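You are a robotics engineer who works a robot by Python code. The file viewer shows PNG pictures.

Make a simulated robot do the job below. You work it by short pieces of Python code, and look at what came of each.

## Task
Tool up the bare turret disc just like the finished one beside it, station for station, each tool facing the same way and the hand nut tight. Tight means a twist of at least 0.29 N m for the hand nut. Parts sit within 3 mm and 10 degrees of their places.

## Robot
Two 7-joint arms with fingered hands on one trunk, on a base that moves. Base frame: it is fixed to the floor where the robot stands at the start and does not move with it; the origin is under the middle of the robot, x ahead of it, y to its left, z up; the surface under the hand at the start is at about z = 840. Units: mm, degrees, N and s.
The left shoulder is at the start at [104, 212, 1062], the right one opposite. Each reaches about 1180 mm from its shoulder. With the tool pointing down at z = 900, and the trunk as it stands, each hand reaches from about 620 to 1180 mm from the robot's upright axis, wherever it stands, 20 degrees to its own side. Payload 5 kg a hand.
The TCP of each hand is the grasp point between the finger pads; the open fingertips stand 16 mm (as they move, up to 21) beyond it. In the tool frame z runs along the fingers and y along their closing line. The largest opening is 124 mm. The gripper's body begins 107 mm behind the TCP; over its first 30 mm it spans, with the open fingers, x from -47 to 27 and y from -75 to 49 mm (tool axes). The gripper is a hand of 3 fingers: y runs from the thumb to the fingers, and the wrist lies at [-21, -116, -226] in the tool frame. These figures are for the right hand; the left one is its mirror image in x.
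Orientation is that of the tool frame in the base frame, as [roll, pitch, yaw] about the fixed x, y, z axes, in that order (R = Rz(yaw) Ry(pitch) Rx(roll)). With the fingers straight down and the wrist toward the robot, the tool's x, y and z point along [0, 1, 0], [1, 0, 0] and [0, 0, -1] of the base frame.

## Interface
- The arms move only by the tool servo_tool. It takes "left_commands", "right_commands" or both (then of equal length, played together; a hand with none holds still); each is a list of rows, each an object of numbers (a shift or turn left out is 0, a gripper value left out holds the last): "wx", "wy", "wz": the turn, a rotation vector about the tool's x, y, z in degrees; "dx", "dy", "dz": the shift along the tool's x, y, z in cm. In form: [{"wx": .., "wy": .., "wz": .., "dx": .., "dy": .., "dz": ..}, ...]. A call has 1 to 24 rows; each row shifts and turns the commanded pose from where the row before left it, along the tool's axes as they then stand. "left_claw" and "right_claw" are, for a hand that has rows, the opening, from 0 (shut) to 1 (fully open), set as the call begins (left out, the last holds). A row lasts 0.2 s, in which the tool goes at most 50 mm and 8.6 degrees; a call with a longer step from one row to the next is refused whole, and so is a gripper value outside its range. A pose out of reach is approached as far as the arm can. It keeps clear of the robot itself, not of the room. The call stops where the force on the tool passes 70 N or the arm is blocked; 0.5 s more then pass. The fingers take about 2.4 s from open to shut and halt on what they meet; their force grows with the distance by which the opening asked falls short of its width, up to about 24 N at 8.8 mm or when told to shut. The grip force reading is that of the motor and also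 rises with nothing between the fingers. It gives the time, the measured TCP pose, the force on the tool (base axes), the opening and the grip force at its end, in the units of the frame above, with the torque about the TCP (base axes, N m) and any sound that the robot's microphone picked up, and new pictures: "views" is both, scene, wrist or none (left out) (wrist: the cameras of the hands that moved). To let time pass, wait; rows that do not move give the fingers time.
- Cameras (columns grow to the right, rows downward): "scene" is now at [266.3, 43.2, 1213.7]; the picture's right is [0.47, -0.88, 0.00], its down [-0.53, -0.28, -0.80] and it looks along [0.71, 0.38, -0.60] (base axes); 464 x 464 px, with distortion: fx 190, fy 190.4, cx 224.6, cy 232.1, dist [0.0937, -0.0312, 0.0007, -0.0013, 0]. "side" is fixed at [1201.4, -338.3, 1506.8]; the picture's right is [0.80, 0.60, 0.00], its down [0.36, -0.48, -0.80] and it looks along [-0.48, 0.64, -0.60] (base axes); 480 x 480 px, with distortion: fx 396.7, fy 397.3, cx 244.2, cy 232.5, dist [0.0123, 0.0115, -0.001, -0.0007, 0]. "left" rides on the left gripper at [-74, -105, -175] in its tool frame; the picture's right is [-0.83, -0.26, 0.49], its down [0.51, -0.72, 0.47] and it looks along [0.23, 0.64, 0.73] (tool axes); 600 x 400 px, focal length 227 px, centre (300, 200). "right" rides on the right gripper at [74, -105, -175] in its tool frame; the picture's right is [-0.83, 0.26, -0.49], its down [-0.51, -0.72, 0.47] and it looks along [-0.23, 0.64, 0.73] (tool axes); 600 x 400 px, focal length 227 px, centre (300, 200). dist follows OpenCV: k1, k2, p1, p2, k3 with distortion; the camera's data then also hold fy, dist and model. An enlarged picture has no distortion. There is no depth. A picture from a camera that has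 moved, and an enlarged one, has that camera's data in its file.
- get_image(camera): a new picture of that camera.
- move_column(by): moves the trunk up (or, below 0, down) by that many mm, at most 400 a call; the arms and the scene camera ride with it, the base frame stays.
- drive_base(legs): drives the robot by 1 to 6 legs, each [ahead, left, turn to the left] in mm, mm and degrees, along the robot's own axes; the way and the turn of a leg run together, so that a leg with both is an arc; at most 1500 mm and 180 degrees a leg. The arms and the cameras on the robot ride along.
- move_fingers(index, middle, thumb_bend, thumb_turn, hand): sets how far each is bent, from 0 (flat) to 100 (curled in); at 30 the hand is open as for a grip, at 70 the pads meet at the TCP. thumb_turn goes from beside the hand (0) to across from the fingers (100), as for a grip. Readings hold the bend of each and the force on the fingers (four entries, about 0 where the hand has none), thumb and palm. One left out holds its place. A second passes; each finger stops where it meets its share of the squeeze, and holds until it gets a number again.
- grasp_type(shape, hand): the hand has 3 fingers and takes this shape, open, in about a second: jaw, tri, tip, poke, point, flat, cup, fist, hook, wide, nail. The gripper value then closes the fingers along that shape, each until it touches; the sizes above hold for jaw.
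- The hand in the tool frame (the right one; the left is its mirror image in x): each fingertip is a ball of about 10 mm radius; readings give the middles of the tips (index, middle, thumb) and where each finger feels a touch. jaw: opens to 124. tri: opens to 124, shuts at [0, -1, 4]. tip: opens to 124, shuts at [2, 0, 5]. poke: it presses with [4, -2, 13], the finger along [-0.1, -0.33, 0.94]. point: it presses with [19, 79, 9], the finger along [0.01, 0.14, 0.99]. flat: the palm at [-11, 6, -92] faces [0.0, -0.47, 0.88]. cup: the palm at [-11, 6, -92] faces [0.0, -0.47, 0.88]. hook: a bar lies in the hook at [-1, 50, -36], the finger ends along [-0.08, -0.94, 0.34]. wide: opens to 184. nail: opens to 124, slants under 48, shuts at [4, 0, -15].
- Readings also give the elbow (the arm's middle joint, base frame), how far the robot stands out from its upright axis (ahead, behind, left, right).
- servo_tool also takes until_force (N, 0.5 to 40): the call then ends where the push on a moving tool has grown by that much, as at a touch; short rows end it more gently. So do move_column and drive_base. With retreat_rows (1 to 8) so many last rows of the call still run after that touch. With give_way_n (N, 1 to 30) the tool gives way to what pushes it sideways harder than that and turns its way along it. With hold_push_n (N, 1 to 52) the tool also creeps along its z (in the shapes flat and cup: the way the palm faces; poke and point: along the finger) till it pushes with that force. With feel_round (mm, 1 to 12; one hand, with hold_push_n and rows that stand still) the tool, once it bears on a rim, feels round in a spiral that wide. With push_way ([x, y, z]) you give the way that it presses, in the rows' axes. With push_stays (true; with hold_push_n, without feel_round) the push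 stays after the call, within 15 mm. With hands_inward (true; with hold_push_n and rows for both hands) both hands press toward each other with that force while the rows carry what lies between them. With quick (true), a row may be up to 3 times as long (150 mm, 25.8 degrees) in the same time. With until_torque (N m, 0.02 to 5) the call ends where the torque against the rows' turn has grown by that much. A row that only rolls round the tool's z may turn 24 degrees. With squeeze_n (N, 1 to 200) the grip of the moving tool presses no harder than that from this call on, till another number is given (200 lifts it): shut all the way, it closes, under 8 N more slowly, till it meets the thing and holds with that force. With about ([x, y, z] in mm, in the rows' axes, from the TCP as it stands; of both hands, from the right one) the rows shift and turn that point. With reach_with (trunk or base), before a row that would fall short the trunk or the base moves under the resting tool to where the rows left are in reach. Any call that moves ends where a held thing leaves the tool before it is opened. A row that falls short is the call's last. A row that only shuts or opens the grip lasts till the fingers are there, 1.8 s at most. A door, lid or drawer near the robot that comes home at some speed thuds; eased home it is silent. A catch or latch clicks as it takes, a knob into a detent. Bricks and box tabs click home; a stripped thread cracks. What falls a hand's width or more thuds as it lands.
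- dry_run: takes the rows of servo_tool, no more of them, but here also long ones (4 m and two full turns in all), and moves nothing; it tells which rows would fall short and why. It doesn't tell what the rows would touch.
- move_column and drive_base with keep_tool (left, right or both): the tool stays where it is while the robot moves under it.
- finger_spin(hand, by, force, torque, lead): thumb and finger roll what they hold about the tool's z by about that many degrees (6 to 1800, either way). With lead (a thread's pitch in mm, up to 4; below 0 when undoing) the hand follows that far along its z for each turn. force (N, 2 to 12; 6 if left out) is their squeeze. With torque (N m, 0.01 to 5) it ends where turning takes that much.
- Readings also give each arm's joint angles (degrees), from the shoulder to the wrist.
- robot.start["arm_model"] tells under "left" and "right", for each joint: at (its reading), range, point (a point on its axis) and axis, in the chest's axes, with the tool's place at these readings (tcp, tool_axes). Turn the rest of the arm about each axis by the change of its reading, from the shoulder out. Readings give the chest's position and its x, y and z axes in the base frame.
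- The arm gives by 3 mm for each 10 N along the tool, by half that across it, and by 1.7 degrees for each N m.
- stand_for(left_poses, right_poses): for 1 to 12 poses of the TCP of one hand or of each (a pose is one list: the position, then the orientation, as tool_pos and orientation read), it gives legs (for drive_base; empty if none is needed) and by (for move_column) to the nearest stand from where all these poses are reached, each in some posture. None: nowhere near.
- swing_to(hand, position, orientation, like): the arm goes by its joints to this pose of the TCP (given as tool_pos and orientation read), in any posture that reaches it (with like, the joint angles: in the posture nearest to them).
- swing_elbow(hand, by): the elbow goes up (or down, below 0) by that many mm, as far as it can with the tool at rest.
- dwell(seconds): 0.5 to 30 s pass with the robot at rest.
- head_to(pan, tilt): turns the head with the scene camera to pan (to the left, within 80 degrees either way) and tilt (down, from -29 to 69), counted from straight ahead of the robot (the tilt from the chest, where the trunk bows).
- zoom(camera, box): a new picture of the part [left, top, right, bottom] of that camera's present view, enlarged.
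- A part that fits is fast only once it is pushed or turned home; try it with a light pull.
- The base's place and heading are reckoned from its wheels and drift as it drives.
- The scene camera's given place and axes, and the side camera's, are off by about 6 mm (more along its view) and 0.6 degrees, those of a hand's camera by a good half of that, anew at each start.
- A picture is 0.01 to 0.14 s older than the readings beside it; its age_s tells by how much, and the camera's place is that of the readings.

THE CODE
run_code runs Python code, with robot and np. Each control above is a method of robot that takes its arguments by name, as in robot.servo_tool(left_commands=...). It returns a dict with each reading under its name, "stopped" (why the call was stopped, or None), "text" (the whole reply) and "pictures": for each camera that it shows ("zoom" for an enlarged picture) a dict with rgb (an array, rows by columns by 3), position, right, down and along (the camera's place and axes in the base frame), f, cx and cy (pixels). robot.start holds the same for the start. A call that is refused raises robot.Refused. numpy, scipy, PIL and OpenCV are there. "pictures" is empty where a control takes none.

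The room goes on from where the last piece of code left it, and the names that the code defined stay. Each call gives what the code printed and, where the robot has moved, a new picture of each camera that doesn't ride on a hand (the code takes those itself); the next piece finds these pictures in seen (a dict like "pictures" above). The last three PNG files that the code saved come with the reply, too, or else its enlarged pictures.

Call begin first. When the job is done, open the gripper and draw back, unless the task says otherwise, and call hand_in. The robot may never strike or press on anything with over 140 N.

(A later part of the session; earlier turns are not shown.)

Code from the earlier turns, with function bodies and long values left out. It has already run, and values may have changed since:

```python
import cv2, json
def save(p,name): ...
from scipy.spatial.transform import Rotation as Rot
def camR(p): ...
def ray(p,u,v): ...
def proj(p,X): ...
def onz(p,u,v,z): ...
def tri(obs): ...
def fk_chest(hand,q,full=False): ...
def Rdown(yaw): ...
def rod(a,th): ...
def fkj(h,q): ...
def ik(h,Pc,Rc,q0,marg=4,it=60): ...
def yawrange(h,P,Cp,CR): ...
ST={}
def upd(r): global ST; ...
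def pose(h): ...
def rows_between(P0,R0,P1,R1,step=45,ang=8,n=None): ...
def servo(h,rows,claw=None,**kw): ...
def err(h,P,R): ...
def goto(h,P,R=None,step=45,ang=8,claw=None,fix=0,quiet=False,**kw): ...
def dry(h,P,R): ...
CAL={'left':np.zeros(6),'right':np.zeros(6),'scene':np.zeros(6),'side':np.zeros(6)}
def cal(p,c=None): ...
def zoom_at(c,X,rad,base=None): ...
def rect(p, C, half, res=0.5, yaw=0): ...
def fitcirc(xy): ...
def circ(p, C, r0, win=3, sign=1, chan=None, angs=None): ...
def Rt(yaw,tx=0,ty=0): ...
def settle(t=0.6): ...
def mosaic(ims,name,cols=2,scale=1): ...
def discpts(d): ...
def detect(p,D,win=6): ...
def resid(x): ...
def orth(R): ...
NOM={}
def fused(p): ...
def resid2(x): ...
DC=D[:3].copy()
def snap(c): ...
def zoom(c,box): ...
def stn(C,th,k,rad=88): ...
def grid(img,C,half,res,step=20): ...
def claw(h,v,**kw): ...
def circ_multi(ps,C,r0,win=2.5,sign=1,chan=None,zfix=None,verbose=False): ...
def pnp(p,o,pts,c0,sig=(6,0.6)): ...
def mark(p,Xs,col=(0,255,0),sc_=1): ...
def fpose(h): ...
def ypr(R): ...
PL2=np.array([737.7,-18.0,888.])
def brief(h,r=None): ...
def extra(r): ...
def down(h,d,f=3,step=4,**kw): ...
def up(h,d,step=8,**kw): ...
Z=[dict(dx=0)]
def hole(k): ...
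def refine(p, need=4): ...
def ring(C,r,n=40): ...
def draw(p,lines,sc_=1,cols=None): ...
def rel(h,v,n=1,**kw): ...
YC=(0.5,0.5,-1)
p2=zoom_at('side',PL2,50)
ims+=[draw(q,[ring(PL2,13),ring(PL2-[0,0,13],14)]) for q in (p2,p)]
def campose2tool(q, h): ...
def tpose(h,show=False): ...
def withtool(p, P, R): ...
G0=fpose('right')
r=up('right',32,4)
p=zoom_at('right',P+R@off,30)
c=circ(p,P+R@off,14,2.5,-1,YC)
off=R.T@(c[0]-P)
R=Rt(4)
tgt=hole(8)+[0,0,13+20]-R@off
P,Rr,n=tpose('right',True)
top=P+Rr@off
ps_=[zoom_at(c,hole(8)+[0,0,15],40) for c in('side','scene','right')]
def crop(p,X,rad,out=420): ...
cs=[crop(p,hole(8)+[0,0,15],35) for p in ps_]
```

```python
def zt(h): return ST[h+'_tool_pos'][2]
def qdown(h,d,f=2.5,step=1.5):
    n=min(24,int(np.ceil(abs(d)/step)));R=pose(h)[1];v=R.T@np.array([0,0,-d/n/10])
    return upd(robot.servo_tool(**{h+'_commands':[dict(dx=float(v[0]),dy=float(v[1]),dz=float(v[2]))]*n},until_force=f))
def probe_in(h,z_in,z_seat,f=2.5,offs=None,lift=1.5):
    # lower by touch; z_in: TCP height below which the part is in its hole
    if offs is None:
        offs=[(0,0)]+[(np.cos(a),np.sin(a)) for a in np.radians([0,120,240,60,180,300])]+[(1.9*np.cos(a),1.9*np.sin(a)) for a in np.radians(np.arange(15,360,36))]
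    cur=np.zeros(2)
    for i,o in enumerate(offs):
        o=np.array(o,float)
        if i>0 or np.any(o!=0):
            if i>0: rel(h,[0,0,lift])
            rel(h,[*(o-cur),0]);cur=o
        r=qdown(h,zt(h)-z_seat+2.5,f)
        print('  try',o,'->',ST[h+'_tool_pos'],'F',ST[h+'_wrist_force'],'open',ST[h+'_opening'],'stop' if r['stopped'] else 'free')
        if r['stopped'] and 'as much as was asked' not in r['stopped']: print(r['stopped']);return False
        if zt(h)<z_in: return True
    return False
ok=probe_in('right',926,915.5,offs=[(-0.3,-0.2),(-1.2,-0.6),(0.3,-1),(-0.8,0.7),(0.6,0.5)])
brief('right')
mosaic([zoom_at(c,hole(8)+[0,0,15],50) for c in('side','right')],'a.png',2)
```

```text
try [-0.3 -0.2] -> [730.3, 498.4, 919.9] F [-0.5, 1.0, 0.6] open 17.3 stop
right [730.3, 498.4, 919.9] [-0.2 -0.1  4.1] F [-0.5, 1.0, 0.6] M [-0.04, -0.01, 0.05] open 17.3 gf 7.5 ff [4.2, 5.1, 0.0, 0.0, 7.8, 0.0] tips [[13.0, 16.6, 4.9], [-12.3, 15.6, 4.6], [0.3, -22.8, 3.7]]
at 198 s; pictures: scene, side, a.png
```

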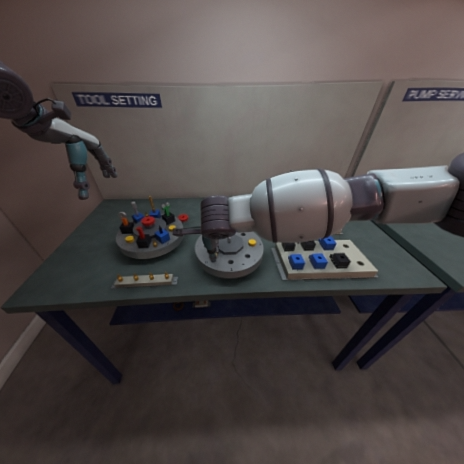

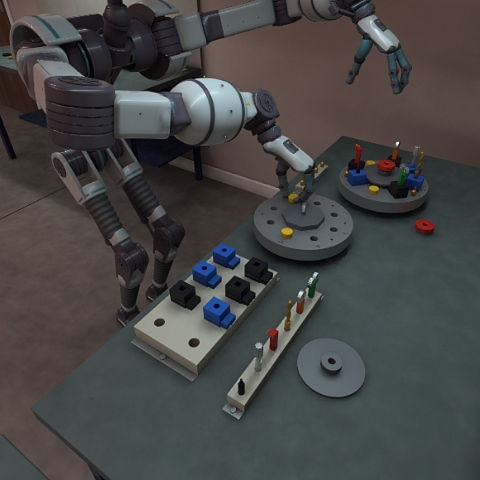

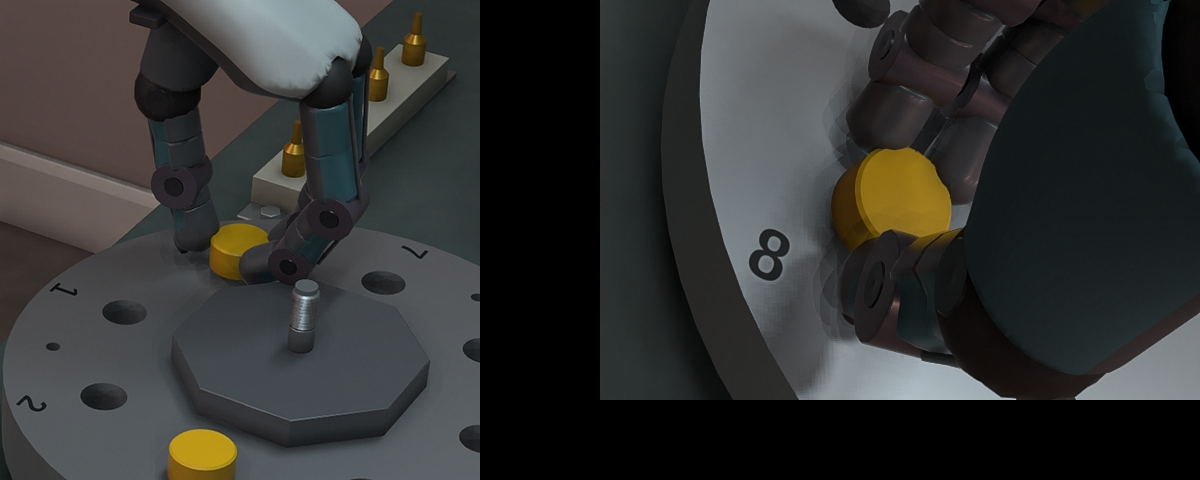

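```python
rel('right',[0,0,1.5])
r=servo('right',Z*2,claw=0.235);extra(r);brief('right')
up('right',70,10);settle()
ps_=[zoom_at(c,hole(8)+[0,0,10],50) for c in('side','right')]
print(circ_multi(ps_,hole(8)+[0,0,13],14,2.5,sign=-1,chan=YC),hole(8))
mosaic([draw(p,[ring(hole(8)+[0,0,13],13),ring(hole(8),14)]) for p in ps_],'a.png',2)
```

```text
> right_touch: [-, [-15.8, 33.2, 4.9], -]
right [729.8, 499.2, 919.9] [-0.2 -0.1  4.1] F [-2.3, 0.5, 2.6] M [-0.02, -0.08, 0.01] open 27.5 gf 0.2 ff [0.0, 3.4, 0.1, 0.0, 0.1, 0.0] tips [[13.2, 22.5, 4.9], [-11.9, 21.7, 4.5], [1.2, -27.4, 3.7]]
(array([730.45, 499.73, 913.05]), np.float64(13.97), [0.6, 0.6]) [729.61 499.37 899.79]
at 202 s; pictures: scene, side, a.png
```

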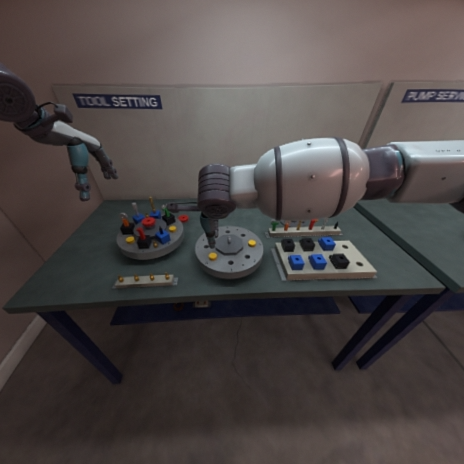

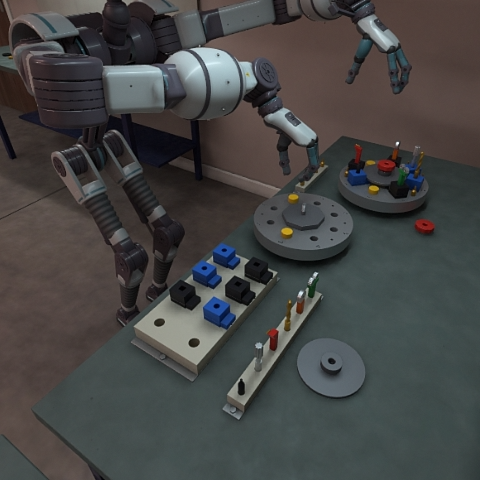

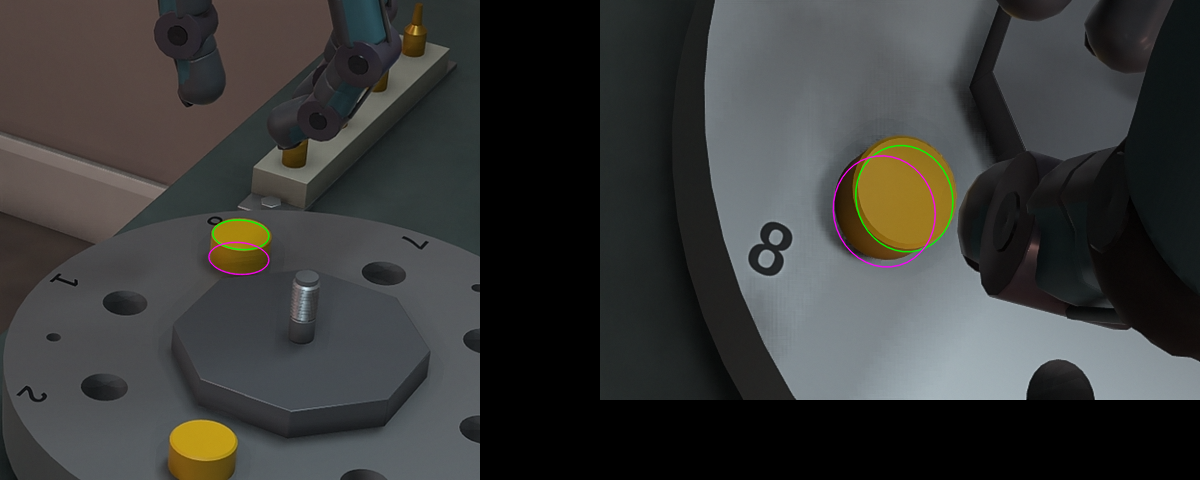

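```python
goto('right',[780,150,1060],Rt(4),quiet=True)
r=upd(robot.grasp_type(shape='tip',hand='left'))
NZ=np.array([672,720,880.])
VN=[]
for P,R in [([690,800,1030],Rt(4)),([680,740,1000],Rt(-25))]:
    t=dry('left',P,R)
    if not t.startswith('every'): print('skip',P,t);continue
    goto('left',P,R,quiet=True,claw=0.25);settle()
    VN.append(zoom_at('left',NZ,90))
sN=zoom_at('side',NZ,90);cN=zoom_at('scene',NZ,90)
mosaic(VN+[sN,cN],'a.png',2)
```

```text
left at [692.8, 798.1, 1028.8] [180.0, 0.2, 94.2] err [-2.8  1.9  1.2] [ 0.2   0.01 -0.2 ] F [-0.5, 0.5, -0.5]
at 212 s; pictures: scene, side, a.png
```

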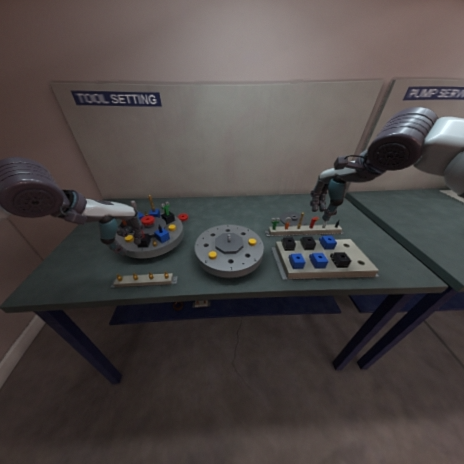

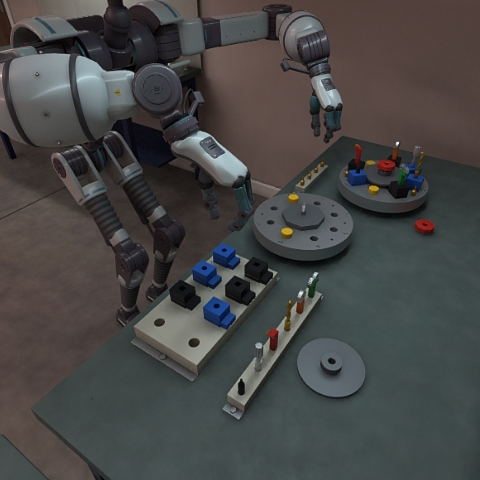

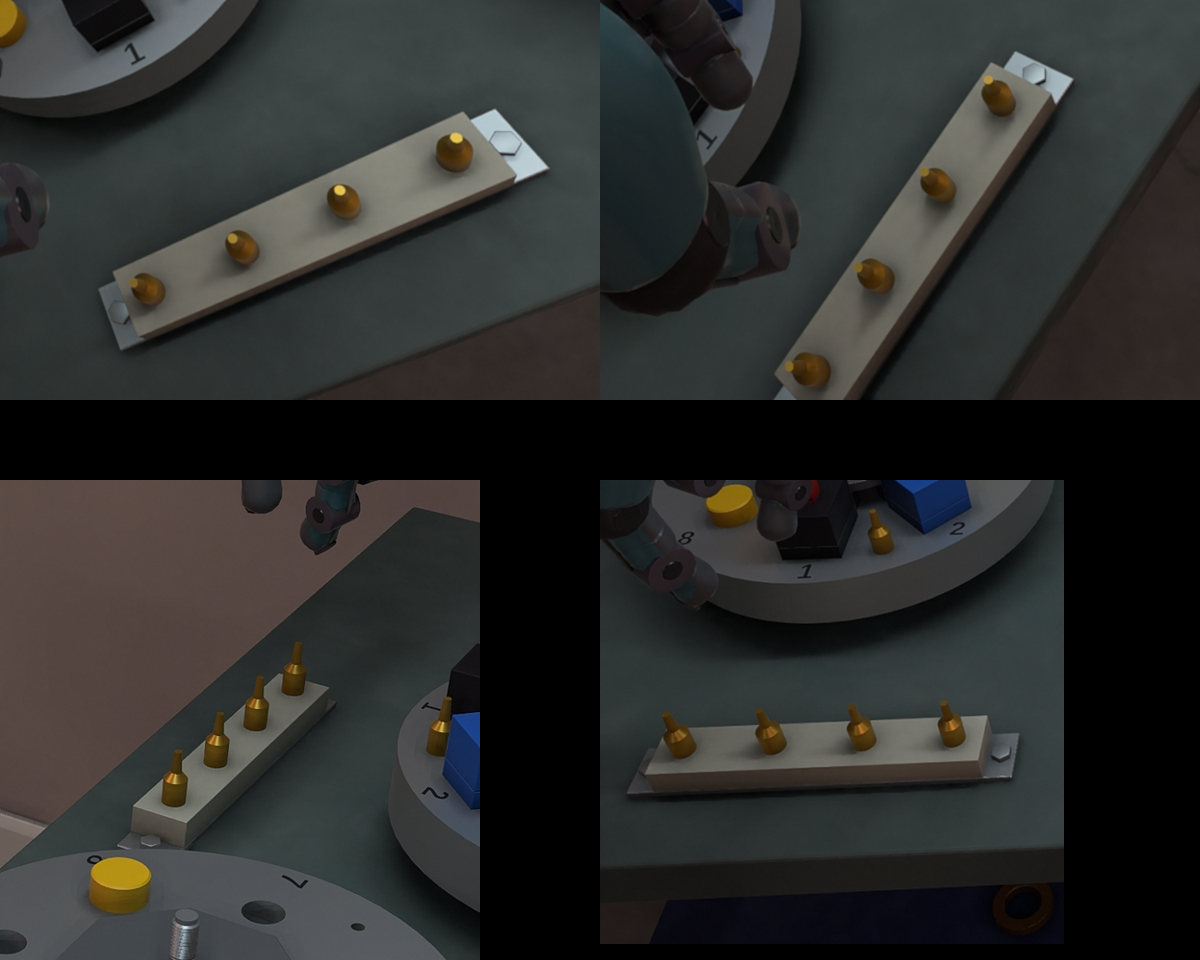

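```python
n0=[(456,138),(340,190),(232,239),(136,283)];n1=[(389,80),(326,172),(260,268),(189,367)]
n2=[(178,271),(220,233),(260,197),(298,163)];n3=[(344,223),(253,226),(161,231),(67,234)]
NT=[]
for a,b,c,d in zip(n0,n1,n2,n3):
    X,e=tri([(cal(VN[0]),*a),(cal(VN[1]),*b),(cal(sN),*c),(cal(cN),*d)]);print(X,e);NT.append(X)
print('rack corners',tri([(cal(VN[0]),516,178),(cal(VN[1]),454,98),(cal(sN),133,325),(cal(cN),382,279)]))
def prof(C,pr):
    return [ring(np.array(C)+[0,0,z],r) for r,z in pr]
X=NT[0]
pr=[(2.2,0),(3,-13),(7,-18),(7,-32)]
cs=[crop(p,X-[0,0,15],25) for p in (sN,cN,VN[1])]
mosaic([draw(p,prof(X,pr)) for p in cs]+cs,'a.png',3)
```

```text
[671.27 653.61 889.28] [0.3, 0.5, 0.3, 0.6]
[667.83 703.09 889.51] [0.3, 0.9, 0.4, 0.9]
[664.22 753.04 889.17] [0.6, 0.8, 0.7, 1.2]
[660.87 802.57 889.6 ] [0.8, 0.9, 0.5, 0.6]
rack corners (array([656.23, 636.83, 858.42]), [0.9, 2.1, 1.0, 3.1])
at 212 s; pictures: a.png
```

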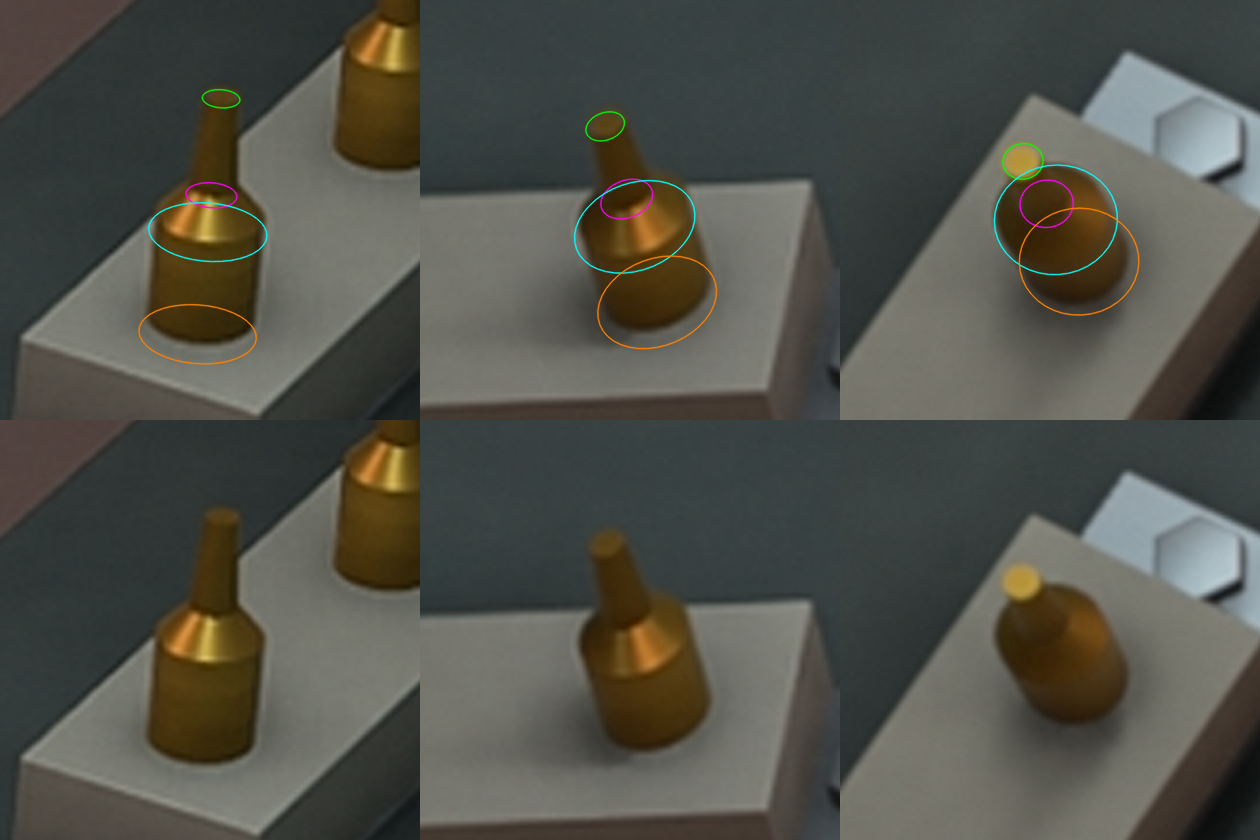

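```python
r=upd(robot.grasp_type(shape='tri',hand='left'))
R=Rt(4)
def nz_target(i,R,z): 
    X=NT[i].copy();X[2]=z;return X-R@np.array([0,2.5,0])
goto('left',nz_target(0,R,930),R,claw=0.26,quiet=True)
goto('left',nz_target(0,R,895),R,quiet=True);settle()
brief('left')
P,Rr=fpose('left');print(P)
p=zoom_at('left',NT[0],30)
mosaic([draw(p,prof(NT[0],[(2.2,0),(6.5,-17),(6.5,-30)])),zoom_at('side',NT[0],40)],'a.png')
```

```text
left [668.2, 651.9, 895.9] [0.4 0.4 4.1] F [0.0, 0.0, -0.4] M [0.01, 0.05, 0.0] open 33.7 gf 0.1 ff [0.0, 0.1, 0.0, 0.1, 0.1, 0.0] tips [[-11.7, 24.9, 5.1], [13.6, 26.5, 3.7], [-0.6, -27.0, 3.0]]
[668.84 652.37 896.31]
at 217 s; pictures: scene, side, a.png
```

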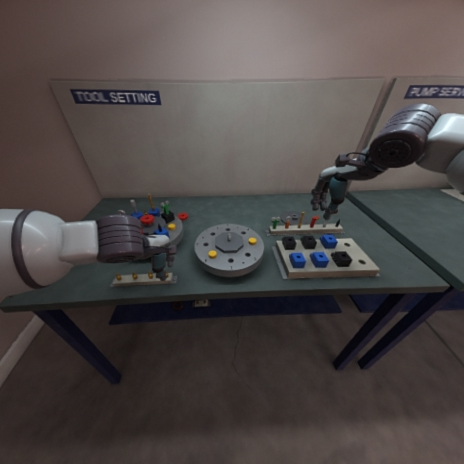

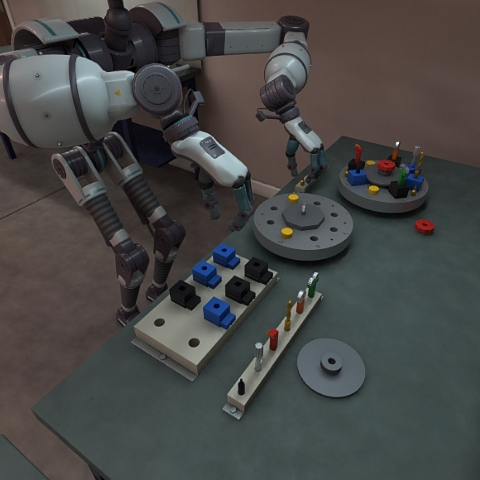

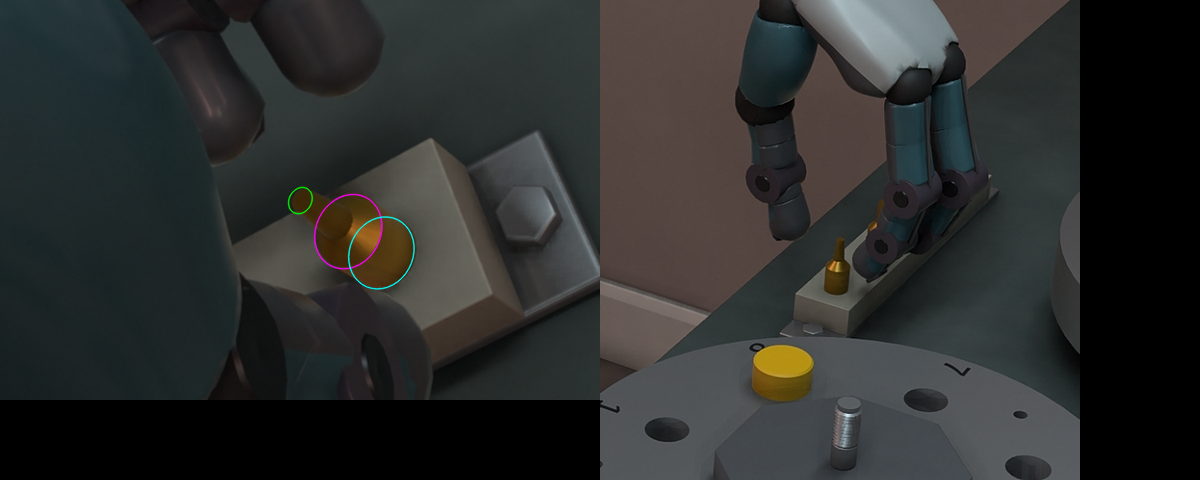

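```python
R=Rt(4,-3)
tg=nz_target(0,Rt(4),875.0)+[0.3,0,0]
P,Rr=fpose('left');P0,R0=pose('left')
goto('left',tg+(P0-P)*0.5+[0,0,6],R,quiet=True,step=8)
r=down('left',zt('left')-874.5,3,1.5)
r=servo('left',Z*7,claw=0.0,squeeze_n=6,hold_push_n=2);extra(r);brief('left')
ims=[zoom_at('left',NT[0]-[0,0,15],30),zoom_at('side',NT[0],40)]
mosaic(ims,'a.png')
```

```text
left [668.8, 655.0, 874.5] [-3.2 -0.3  4.1] F [0.5, 0.2, -0.1] M [-0.02, 0.01, 0.02] open 33.7 gf 0.2 ff [0.0, 0.0, 0.0, 0.0, 0.0, 0.2] tips [[-11.7, 24.9, 5.1], [13.6, 26.5, 3.7], [-0.6, -27.0, 3.0]]
  > left_touch: [[-10.3, 10.7, 8.1], [4.5, 6.4, 4.0], [4.5, -9.0, 10.2]]
left [670.4, 653.7, 875.3] [-3.1 -0.3  4.2] F [-3.5, -0.7, 0.7] M [0.01, 0.06, 0.03] open 5.4 gf 5.8 ff [2.1, 0.8, 0.1, 0.0, 4.9, 0.0] tips [[-11.9, 15.5, 5.2], [11.9, 9.5, 3.7], [0.0, -11.7, 2.8]]
at 222 s; pictures: scene, side, a.png
```

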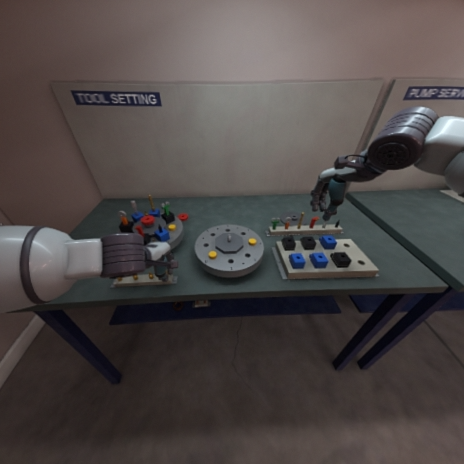

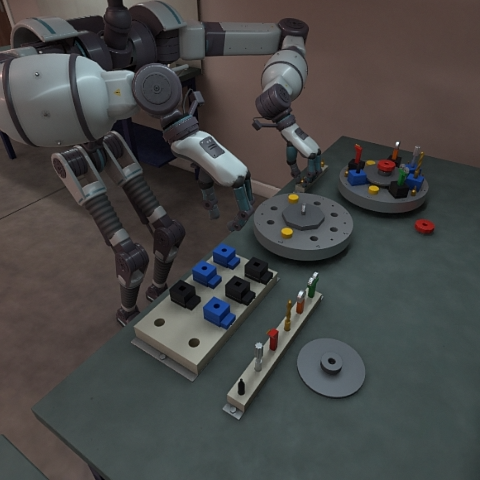

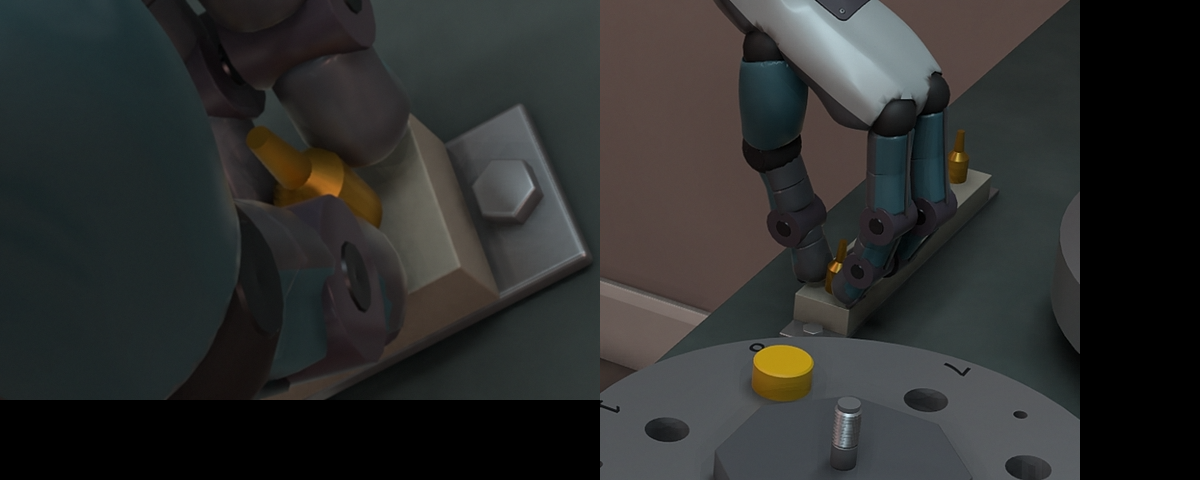

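```python
r=servo('left',Z*2,claw=0.2);brief('left')
rel('left',[-0.5,0,1.2]);settle();brief('left');print(fpose('left')[0])
ims=[zoom_at('left',NT[0]-[0,0,15],30),crop(zoom_at('side',NT[0],40),NT[0]-[0,0,15],30,400)]
r=servo('left',Z*7,claw=0.0,squeeze_n=6);extra(r);brief('left')
ims+=[zoom_at('left',NT[0]-[0,0,15],30),crop(zoom_at('side',NT[0],40),NT[0]-[0,0,15],30,400)]
mosaic(ims,'a.png')
```

```text
left [668.6, 655.2, 874.3] [-3.2 -0.2  4.1] F [0.3, -0.5, -0.9] M [0.02, 0.0, -0.02] open 27.1 gf 0.0 ff [0.1, 0.0, 0.1, 0.0, 0.1, 0.0] tips [[-12.0, 21.7, 5.3], [12.4, 20.8, 4.2], [-0.1, -24.1, 3.0]]
left [668.9, 655.9, 876.2] [-3.2 -0.2  4.1] F [-0.7, 0.0, -0.3] M [-0.04, 0.0, -0.01] open 27.0 gf 0.0 ff [0.0, 0.1, 0.0, 0.0, 0.0, 0.0] tips [[-12.0, 21.7, 5.3], [12.4, 20.8, 4.2], [-0.1, -24.1, 3.0]]
[668.69 655.18 875.91]
  > left_touch: [[-7.6, 5.6, 4.5], [4.2, 5.8, 3.8], [-0.2, -4.2, 4.4]]
left [668.9, 655.9, 876.6] [-3.2 -0.2  4.1] F [0.5, -0.4, 0.3] M [0.01, -0.01, 0.03] open 1.8 gf 5.5 ff [3.6, 1.9, 0.0, 0.0, 4.5, 0.0] tips [[-12.9, 11.1, 5.2], [11.7, 8.6, 3.0], [0.1, -12.7, 3.4]]
at 228 s; pictures: scene, side, a.png
```

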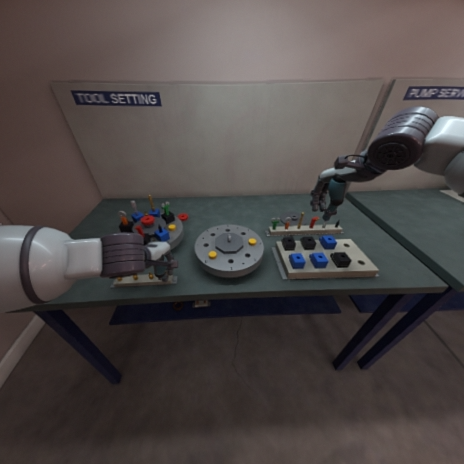

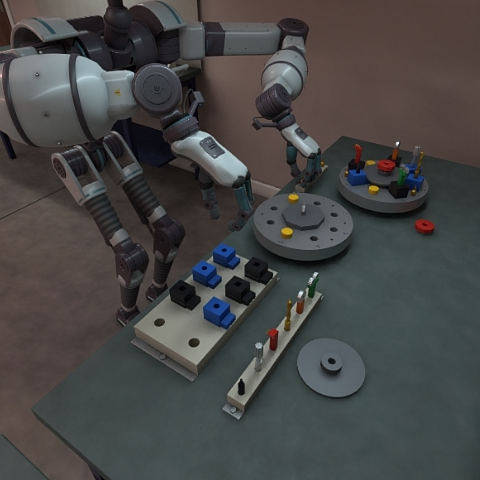

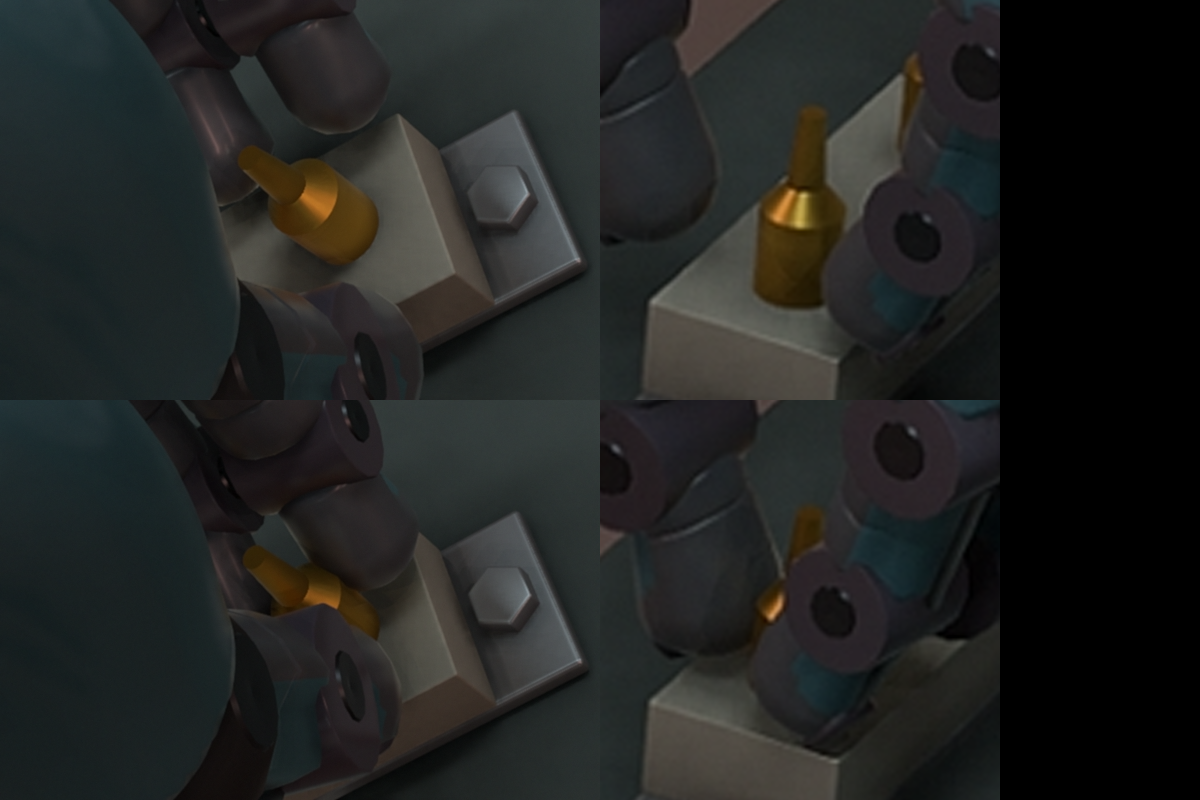

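```python
G0=fpose('left')
up('left',8,2);brief('left');r=up('left',27,4);extra(r);brief('left');settle()
P,R=fpose('left');offN=G0[1].T@(NT[0]-G0[0]);print(offN)
T=P+R@offN
ps_=[zoom_at(c,T-[0,0,20],30) for c in('side','scene','left')]
cs=[crop(p,T-[0,0,20],30) for p in ps_]
PR=[(2.2,0),(6.5,-17),(6.5,-30),(2.7,-40)]
mosaic([draw(p,prof(T,PR)) for p in cs]+cs,'a.png',3)
```

```text
left [668.1, 654.8, 883.2] [-3.2 -0.2  4.1] F [-0.3, -0.2, 0.1] M [0.01, -0.02, 0.01] open 2.9 gf 6.0 ff [3.8, 2.1, 0.0, 0.0, 5.0, 0.0] tips [[-12.9, 11.1, 5.2], [11.7, 8.6, 3.0], [0.8, -11.7, 3.8]]
  > left_touch: [[-7.6, 6.2, 4.1], [5.2, 5.2, 3.7], [-0.7, -3.9, 3.9]]
left [668.8, 654.9, 912.1] [-3.2 -0.2  4.1] F [-0.1, 0.5, -0.4] M [-0.04, 0.0, -0.01] open 2.9 gf 6.2 ff [3.7, 2.2, 0.0, 0.0, 5.1, 0.0] tips [[-12.9, 11.1, 5.2], [11.7, 8.6, 3.0], [0.8, -11.7, 3.8]]
[ -1.54   3.31 -13.23]
at 231 s; pictures: scene, side, a.png
```

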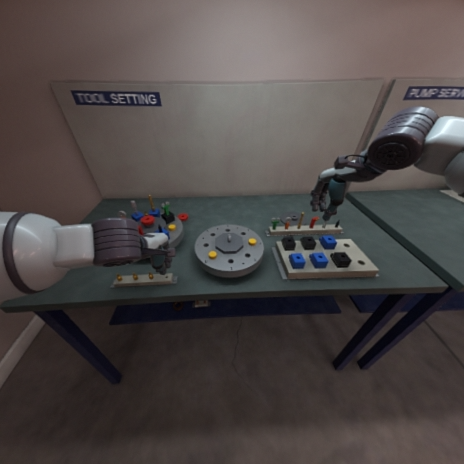

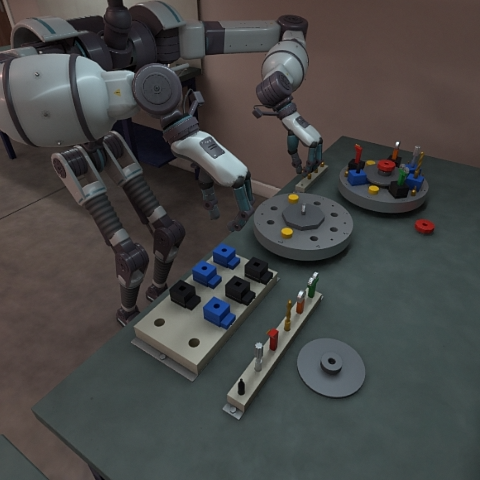

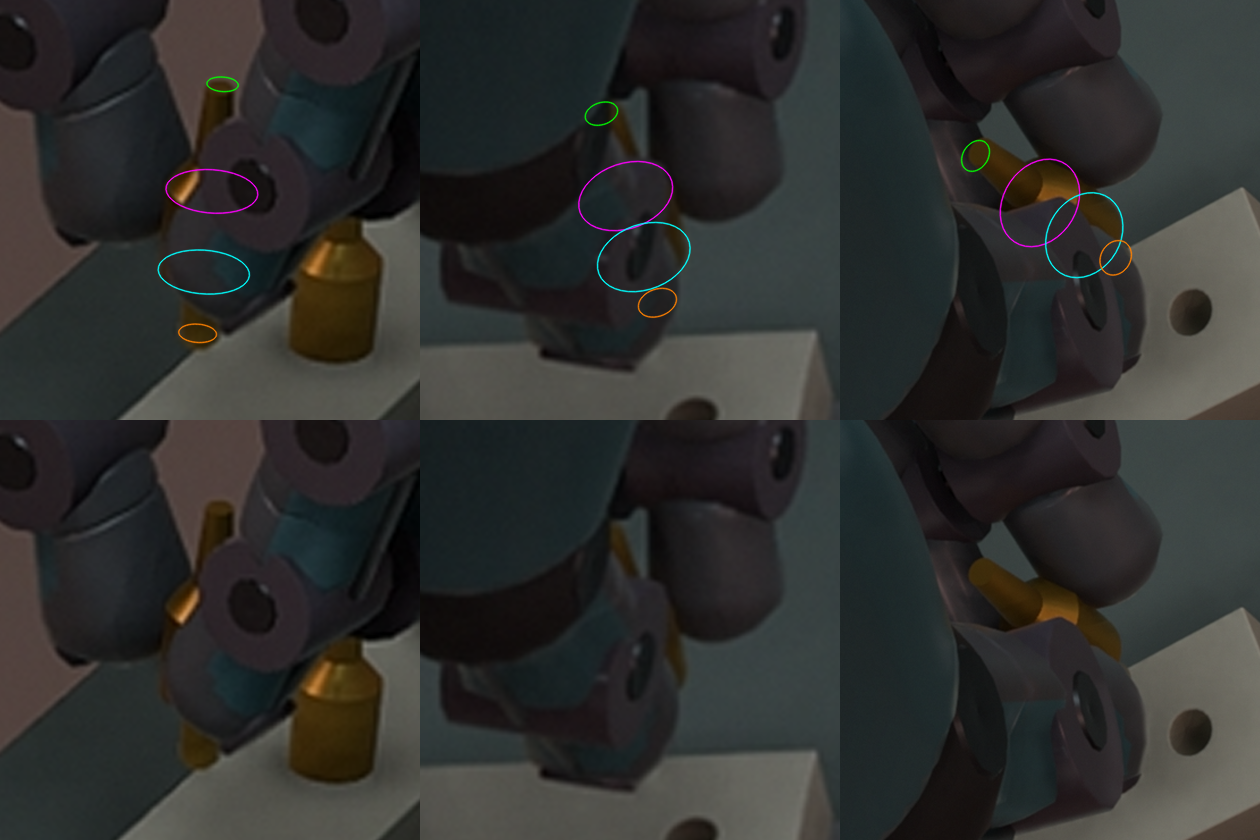

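```python
def nz_over(k,yaw,h_=16):
    R=Rt(yaw,-3);tgt=hole(k)+[0,0,30+h_]-R@offN
    P0=pose('left')[0]
    goto('left',[P0[0],P0[1],1000],None,quiet=True)
    t=dry('left',[tgt[0],tgt[1],1000],R);print(t.split('\n')[0])
    if not t.startswith('every'): return
    goto('left',[760,560,1000],Rt((yaw+4)/2,-3),step=35,quiet=True)
    goto('left',[tgt[0],tgt[1],985],R,step=30,quiet=True)
    goto('left',tgt,R,step=12,quiet=True);settle();brief('left')
def nz_look(k,name='a.png'):
    P,Rr,n=tpose('left',True);T=P+Rr@offN;print('tip',T,'hole',hole(k))
    X=hole(k)+[0,0,20]
    ps_=[zoom_at(c,X,30) for c in('side','scene','left')]
    ps_[1]=refine(ps_[1])[0];ps_[2]=withtool(ps_[2],P,Rr)
    cs=[crop(p,X,30) for p in ps_]
    mosaic([draw(p,prof(T,[(2.2,0),(6.5,-17),(6.5,-30),(2.7,-41)])+[ring(hole(k),3.1)]) for p in cs]+cs,name,3)
    return T,cs
nz_over(4.5,25)
T,cs=nz_look(4.5)
```

```text
left at [668.8, 657.1, 997.6] [176.8, -0.2, 94.1] err [ 0.1 -2.2  2.4] [0. 0. 0.] F [-0.8, -1.2, -0.1]
every row is in reach
left at [895.5, 407.7, 935.3] [176.9, 0.0, 115.0] err [ 0.7  -0.56 -2.9 ] [-0.04  0.09 -0.  ] F [-0.4, 0.5, 0.2]
left [895.5, 407.7, 935.3] [-3.1  0.  25. ] F [0.8, -0.2, 0.0] M [-0.01, -0.02, -0.01] open 1.7 gf 6.2 ff [4.1, 2.1, 0.0, 0.0, 4.6, 0.0] tips [[-12.8, 10.1, 4.8], [11.5, 7.9, 5.4], [0.1, -13.0, 3.3]]
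tpose 4 [894.19 407.08 935.27] [-3.04 -0.07 24.93] reading [895.5, 407.7, 935.3]
tip [897.2  406.77 948.66] hole [899.22 406.85 899.79]
at 238 s; pictures: scene, side, a.png
```

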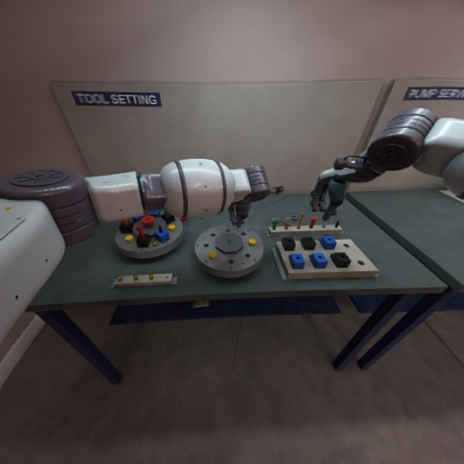

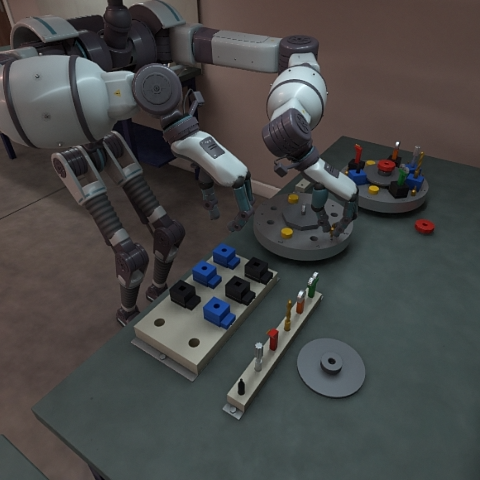

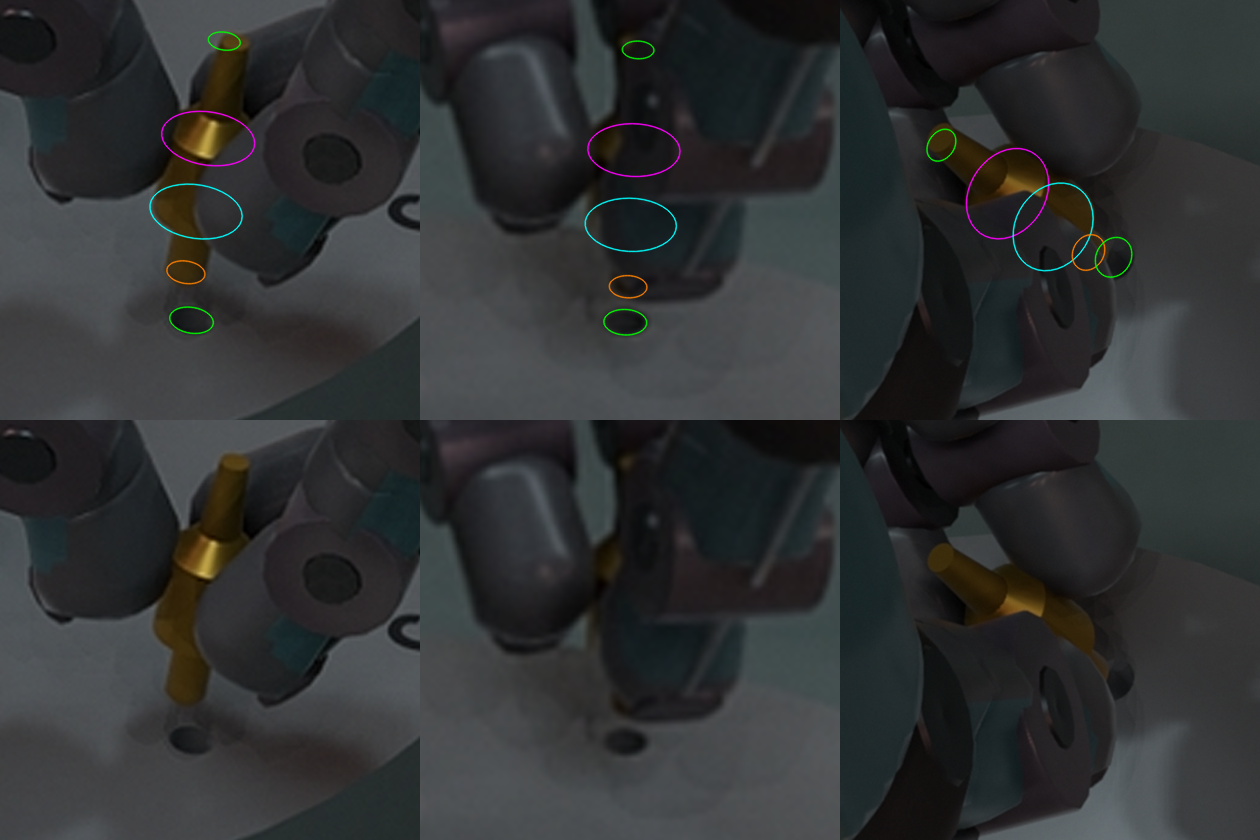

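```python
d=hole(4.5)-T
rel('left',[d[0],d[1],-4],2);settle()
T,cs=nz_look(4.5,'a.png')
d=hole(4.5)-T
zs=zt('left')-(T[2]-929.8)
ok=probe_in('left',zs+6,zs,f=2,offs=[(d[0],d[1])])
brief('left');print(ok,zs)
T,cs=nz_look(4.5,'b.png')
```

```text
tpose 4 [896.17 407.05 931.62] [-3.05 -0.08 24.93] reading [896.9, 407.1, 931.2]
tip [899.18 406.73 945.  ] hole [899.22 406.85 899.79]
  try [0.03 0.12] -> [896.6, 408.2, 924.3] F [-0.8, -0.2, -0.5] open 1.5 stop
left [896.6, 408.2, 924.3] [-3.1 -0.1 25. ] F [-0.8, -0.2, -0.5] M [0.04, 0.03, -0.02] open 1.5 gf 5.3 ff [3.9, 1.9, 0.0, 0.0, 3.8, 0.0] tips [[-11.6, 11.4, 4.9], [12.9, 8.2, 5.1], [-0.4, -12.9, 4.0]]
False 916.0029958819977
tpose 4 [896.31 406.9  924.53] [-3.04 -0.09 24.92] reading [896.6, 408.2, 924.3]
tip [899.32 406.58 937.91] hole [899.22 406.85 899.79]
at 242 s; pictures: scene, side, a.png, b.png
```

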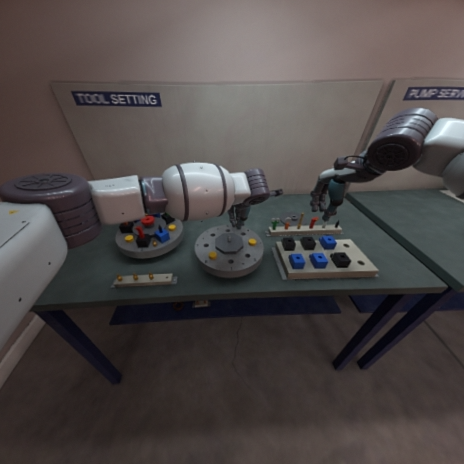

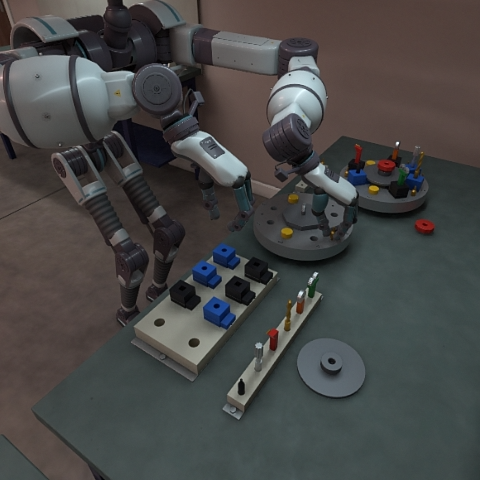

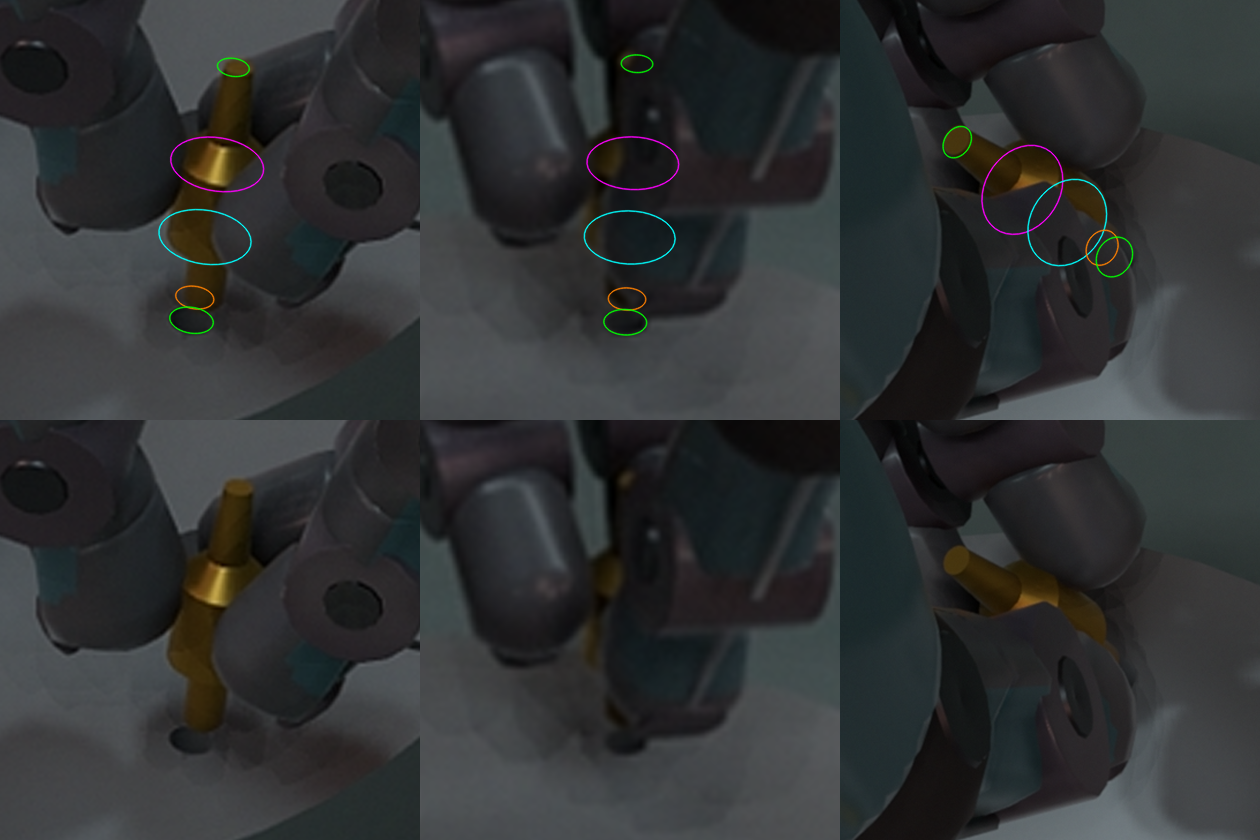

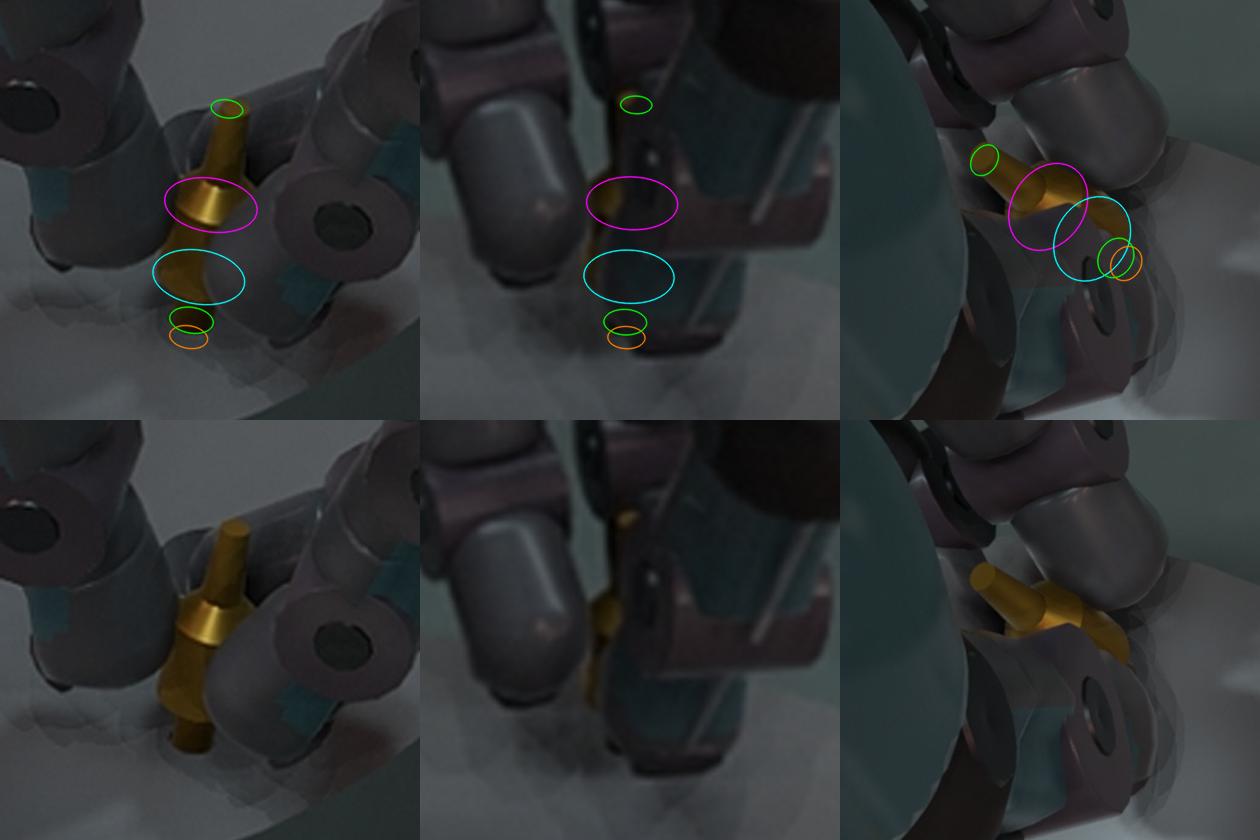

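```python
r=down('left',9.5,3,1.0)
T,cs=nz_look(4.5,'a.png')
```

```text
STOPPED: stopped in row 4 (left hand): the force on the tool changed by as much as was asked; the commanded pose now lies on the row's line, as far along as the tool got
  > left_touch: [[-6.3, 6.0, 3.9], [5.1, 4.9, 3.6], [-0.1, -3.8, 4.5]]
  > stopped in row 4 (left hand): the force on the tool changed by as much as was asked; the commanded pose now lies on the row's line, as far along as the tool got
left [896.5, 408.2, 923.8] [-3.1 -0.1 25. ] F [0.0, -0.4, 0.2] M [-0.03, 0.03, 0.02] open 2.3 gf 6.0 ff [4.2, 2.6, 0.0, 0.1, 4.9, 0.1] tips [[-11.6, 11.4, 4.9], [12.9, 8.2, 5.1], [-0.1, -11.9, 2.6]]
tpose 4 [896.15 406.97 924.03] [-3.06 -0.11 24.93] reading [896.5, 408.2, 923.8]
tip [899.17 406.65 937.41] hole [899.22 406.85 899.79]
at 243 s; pictures: scene, side, a.png
```

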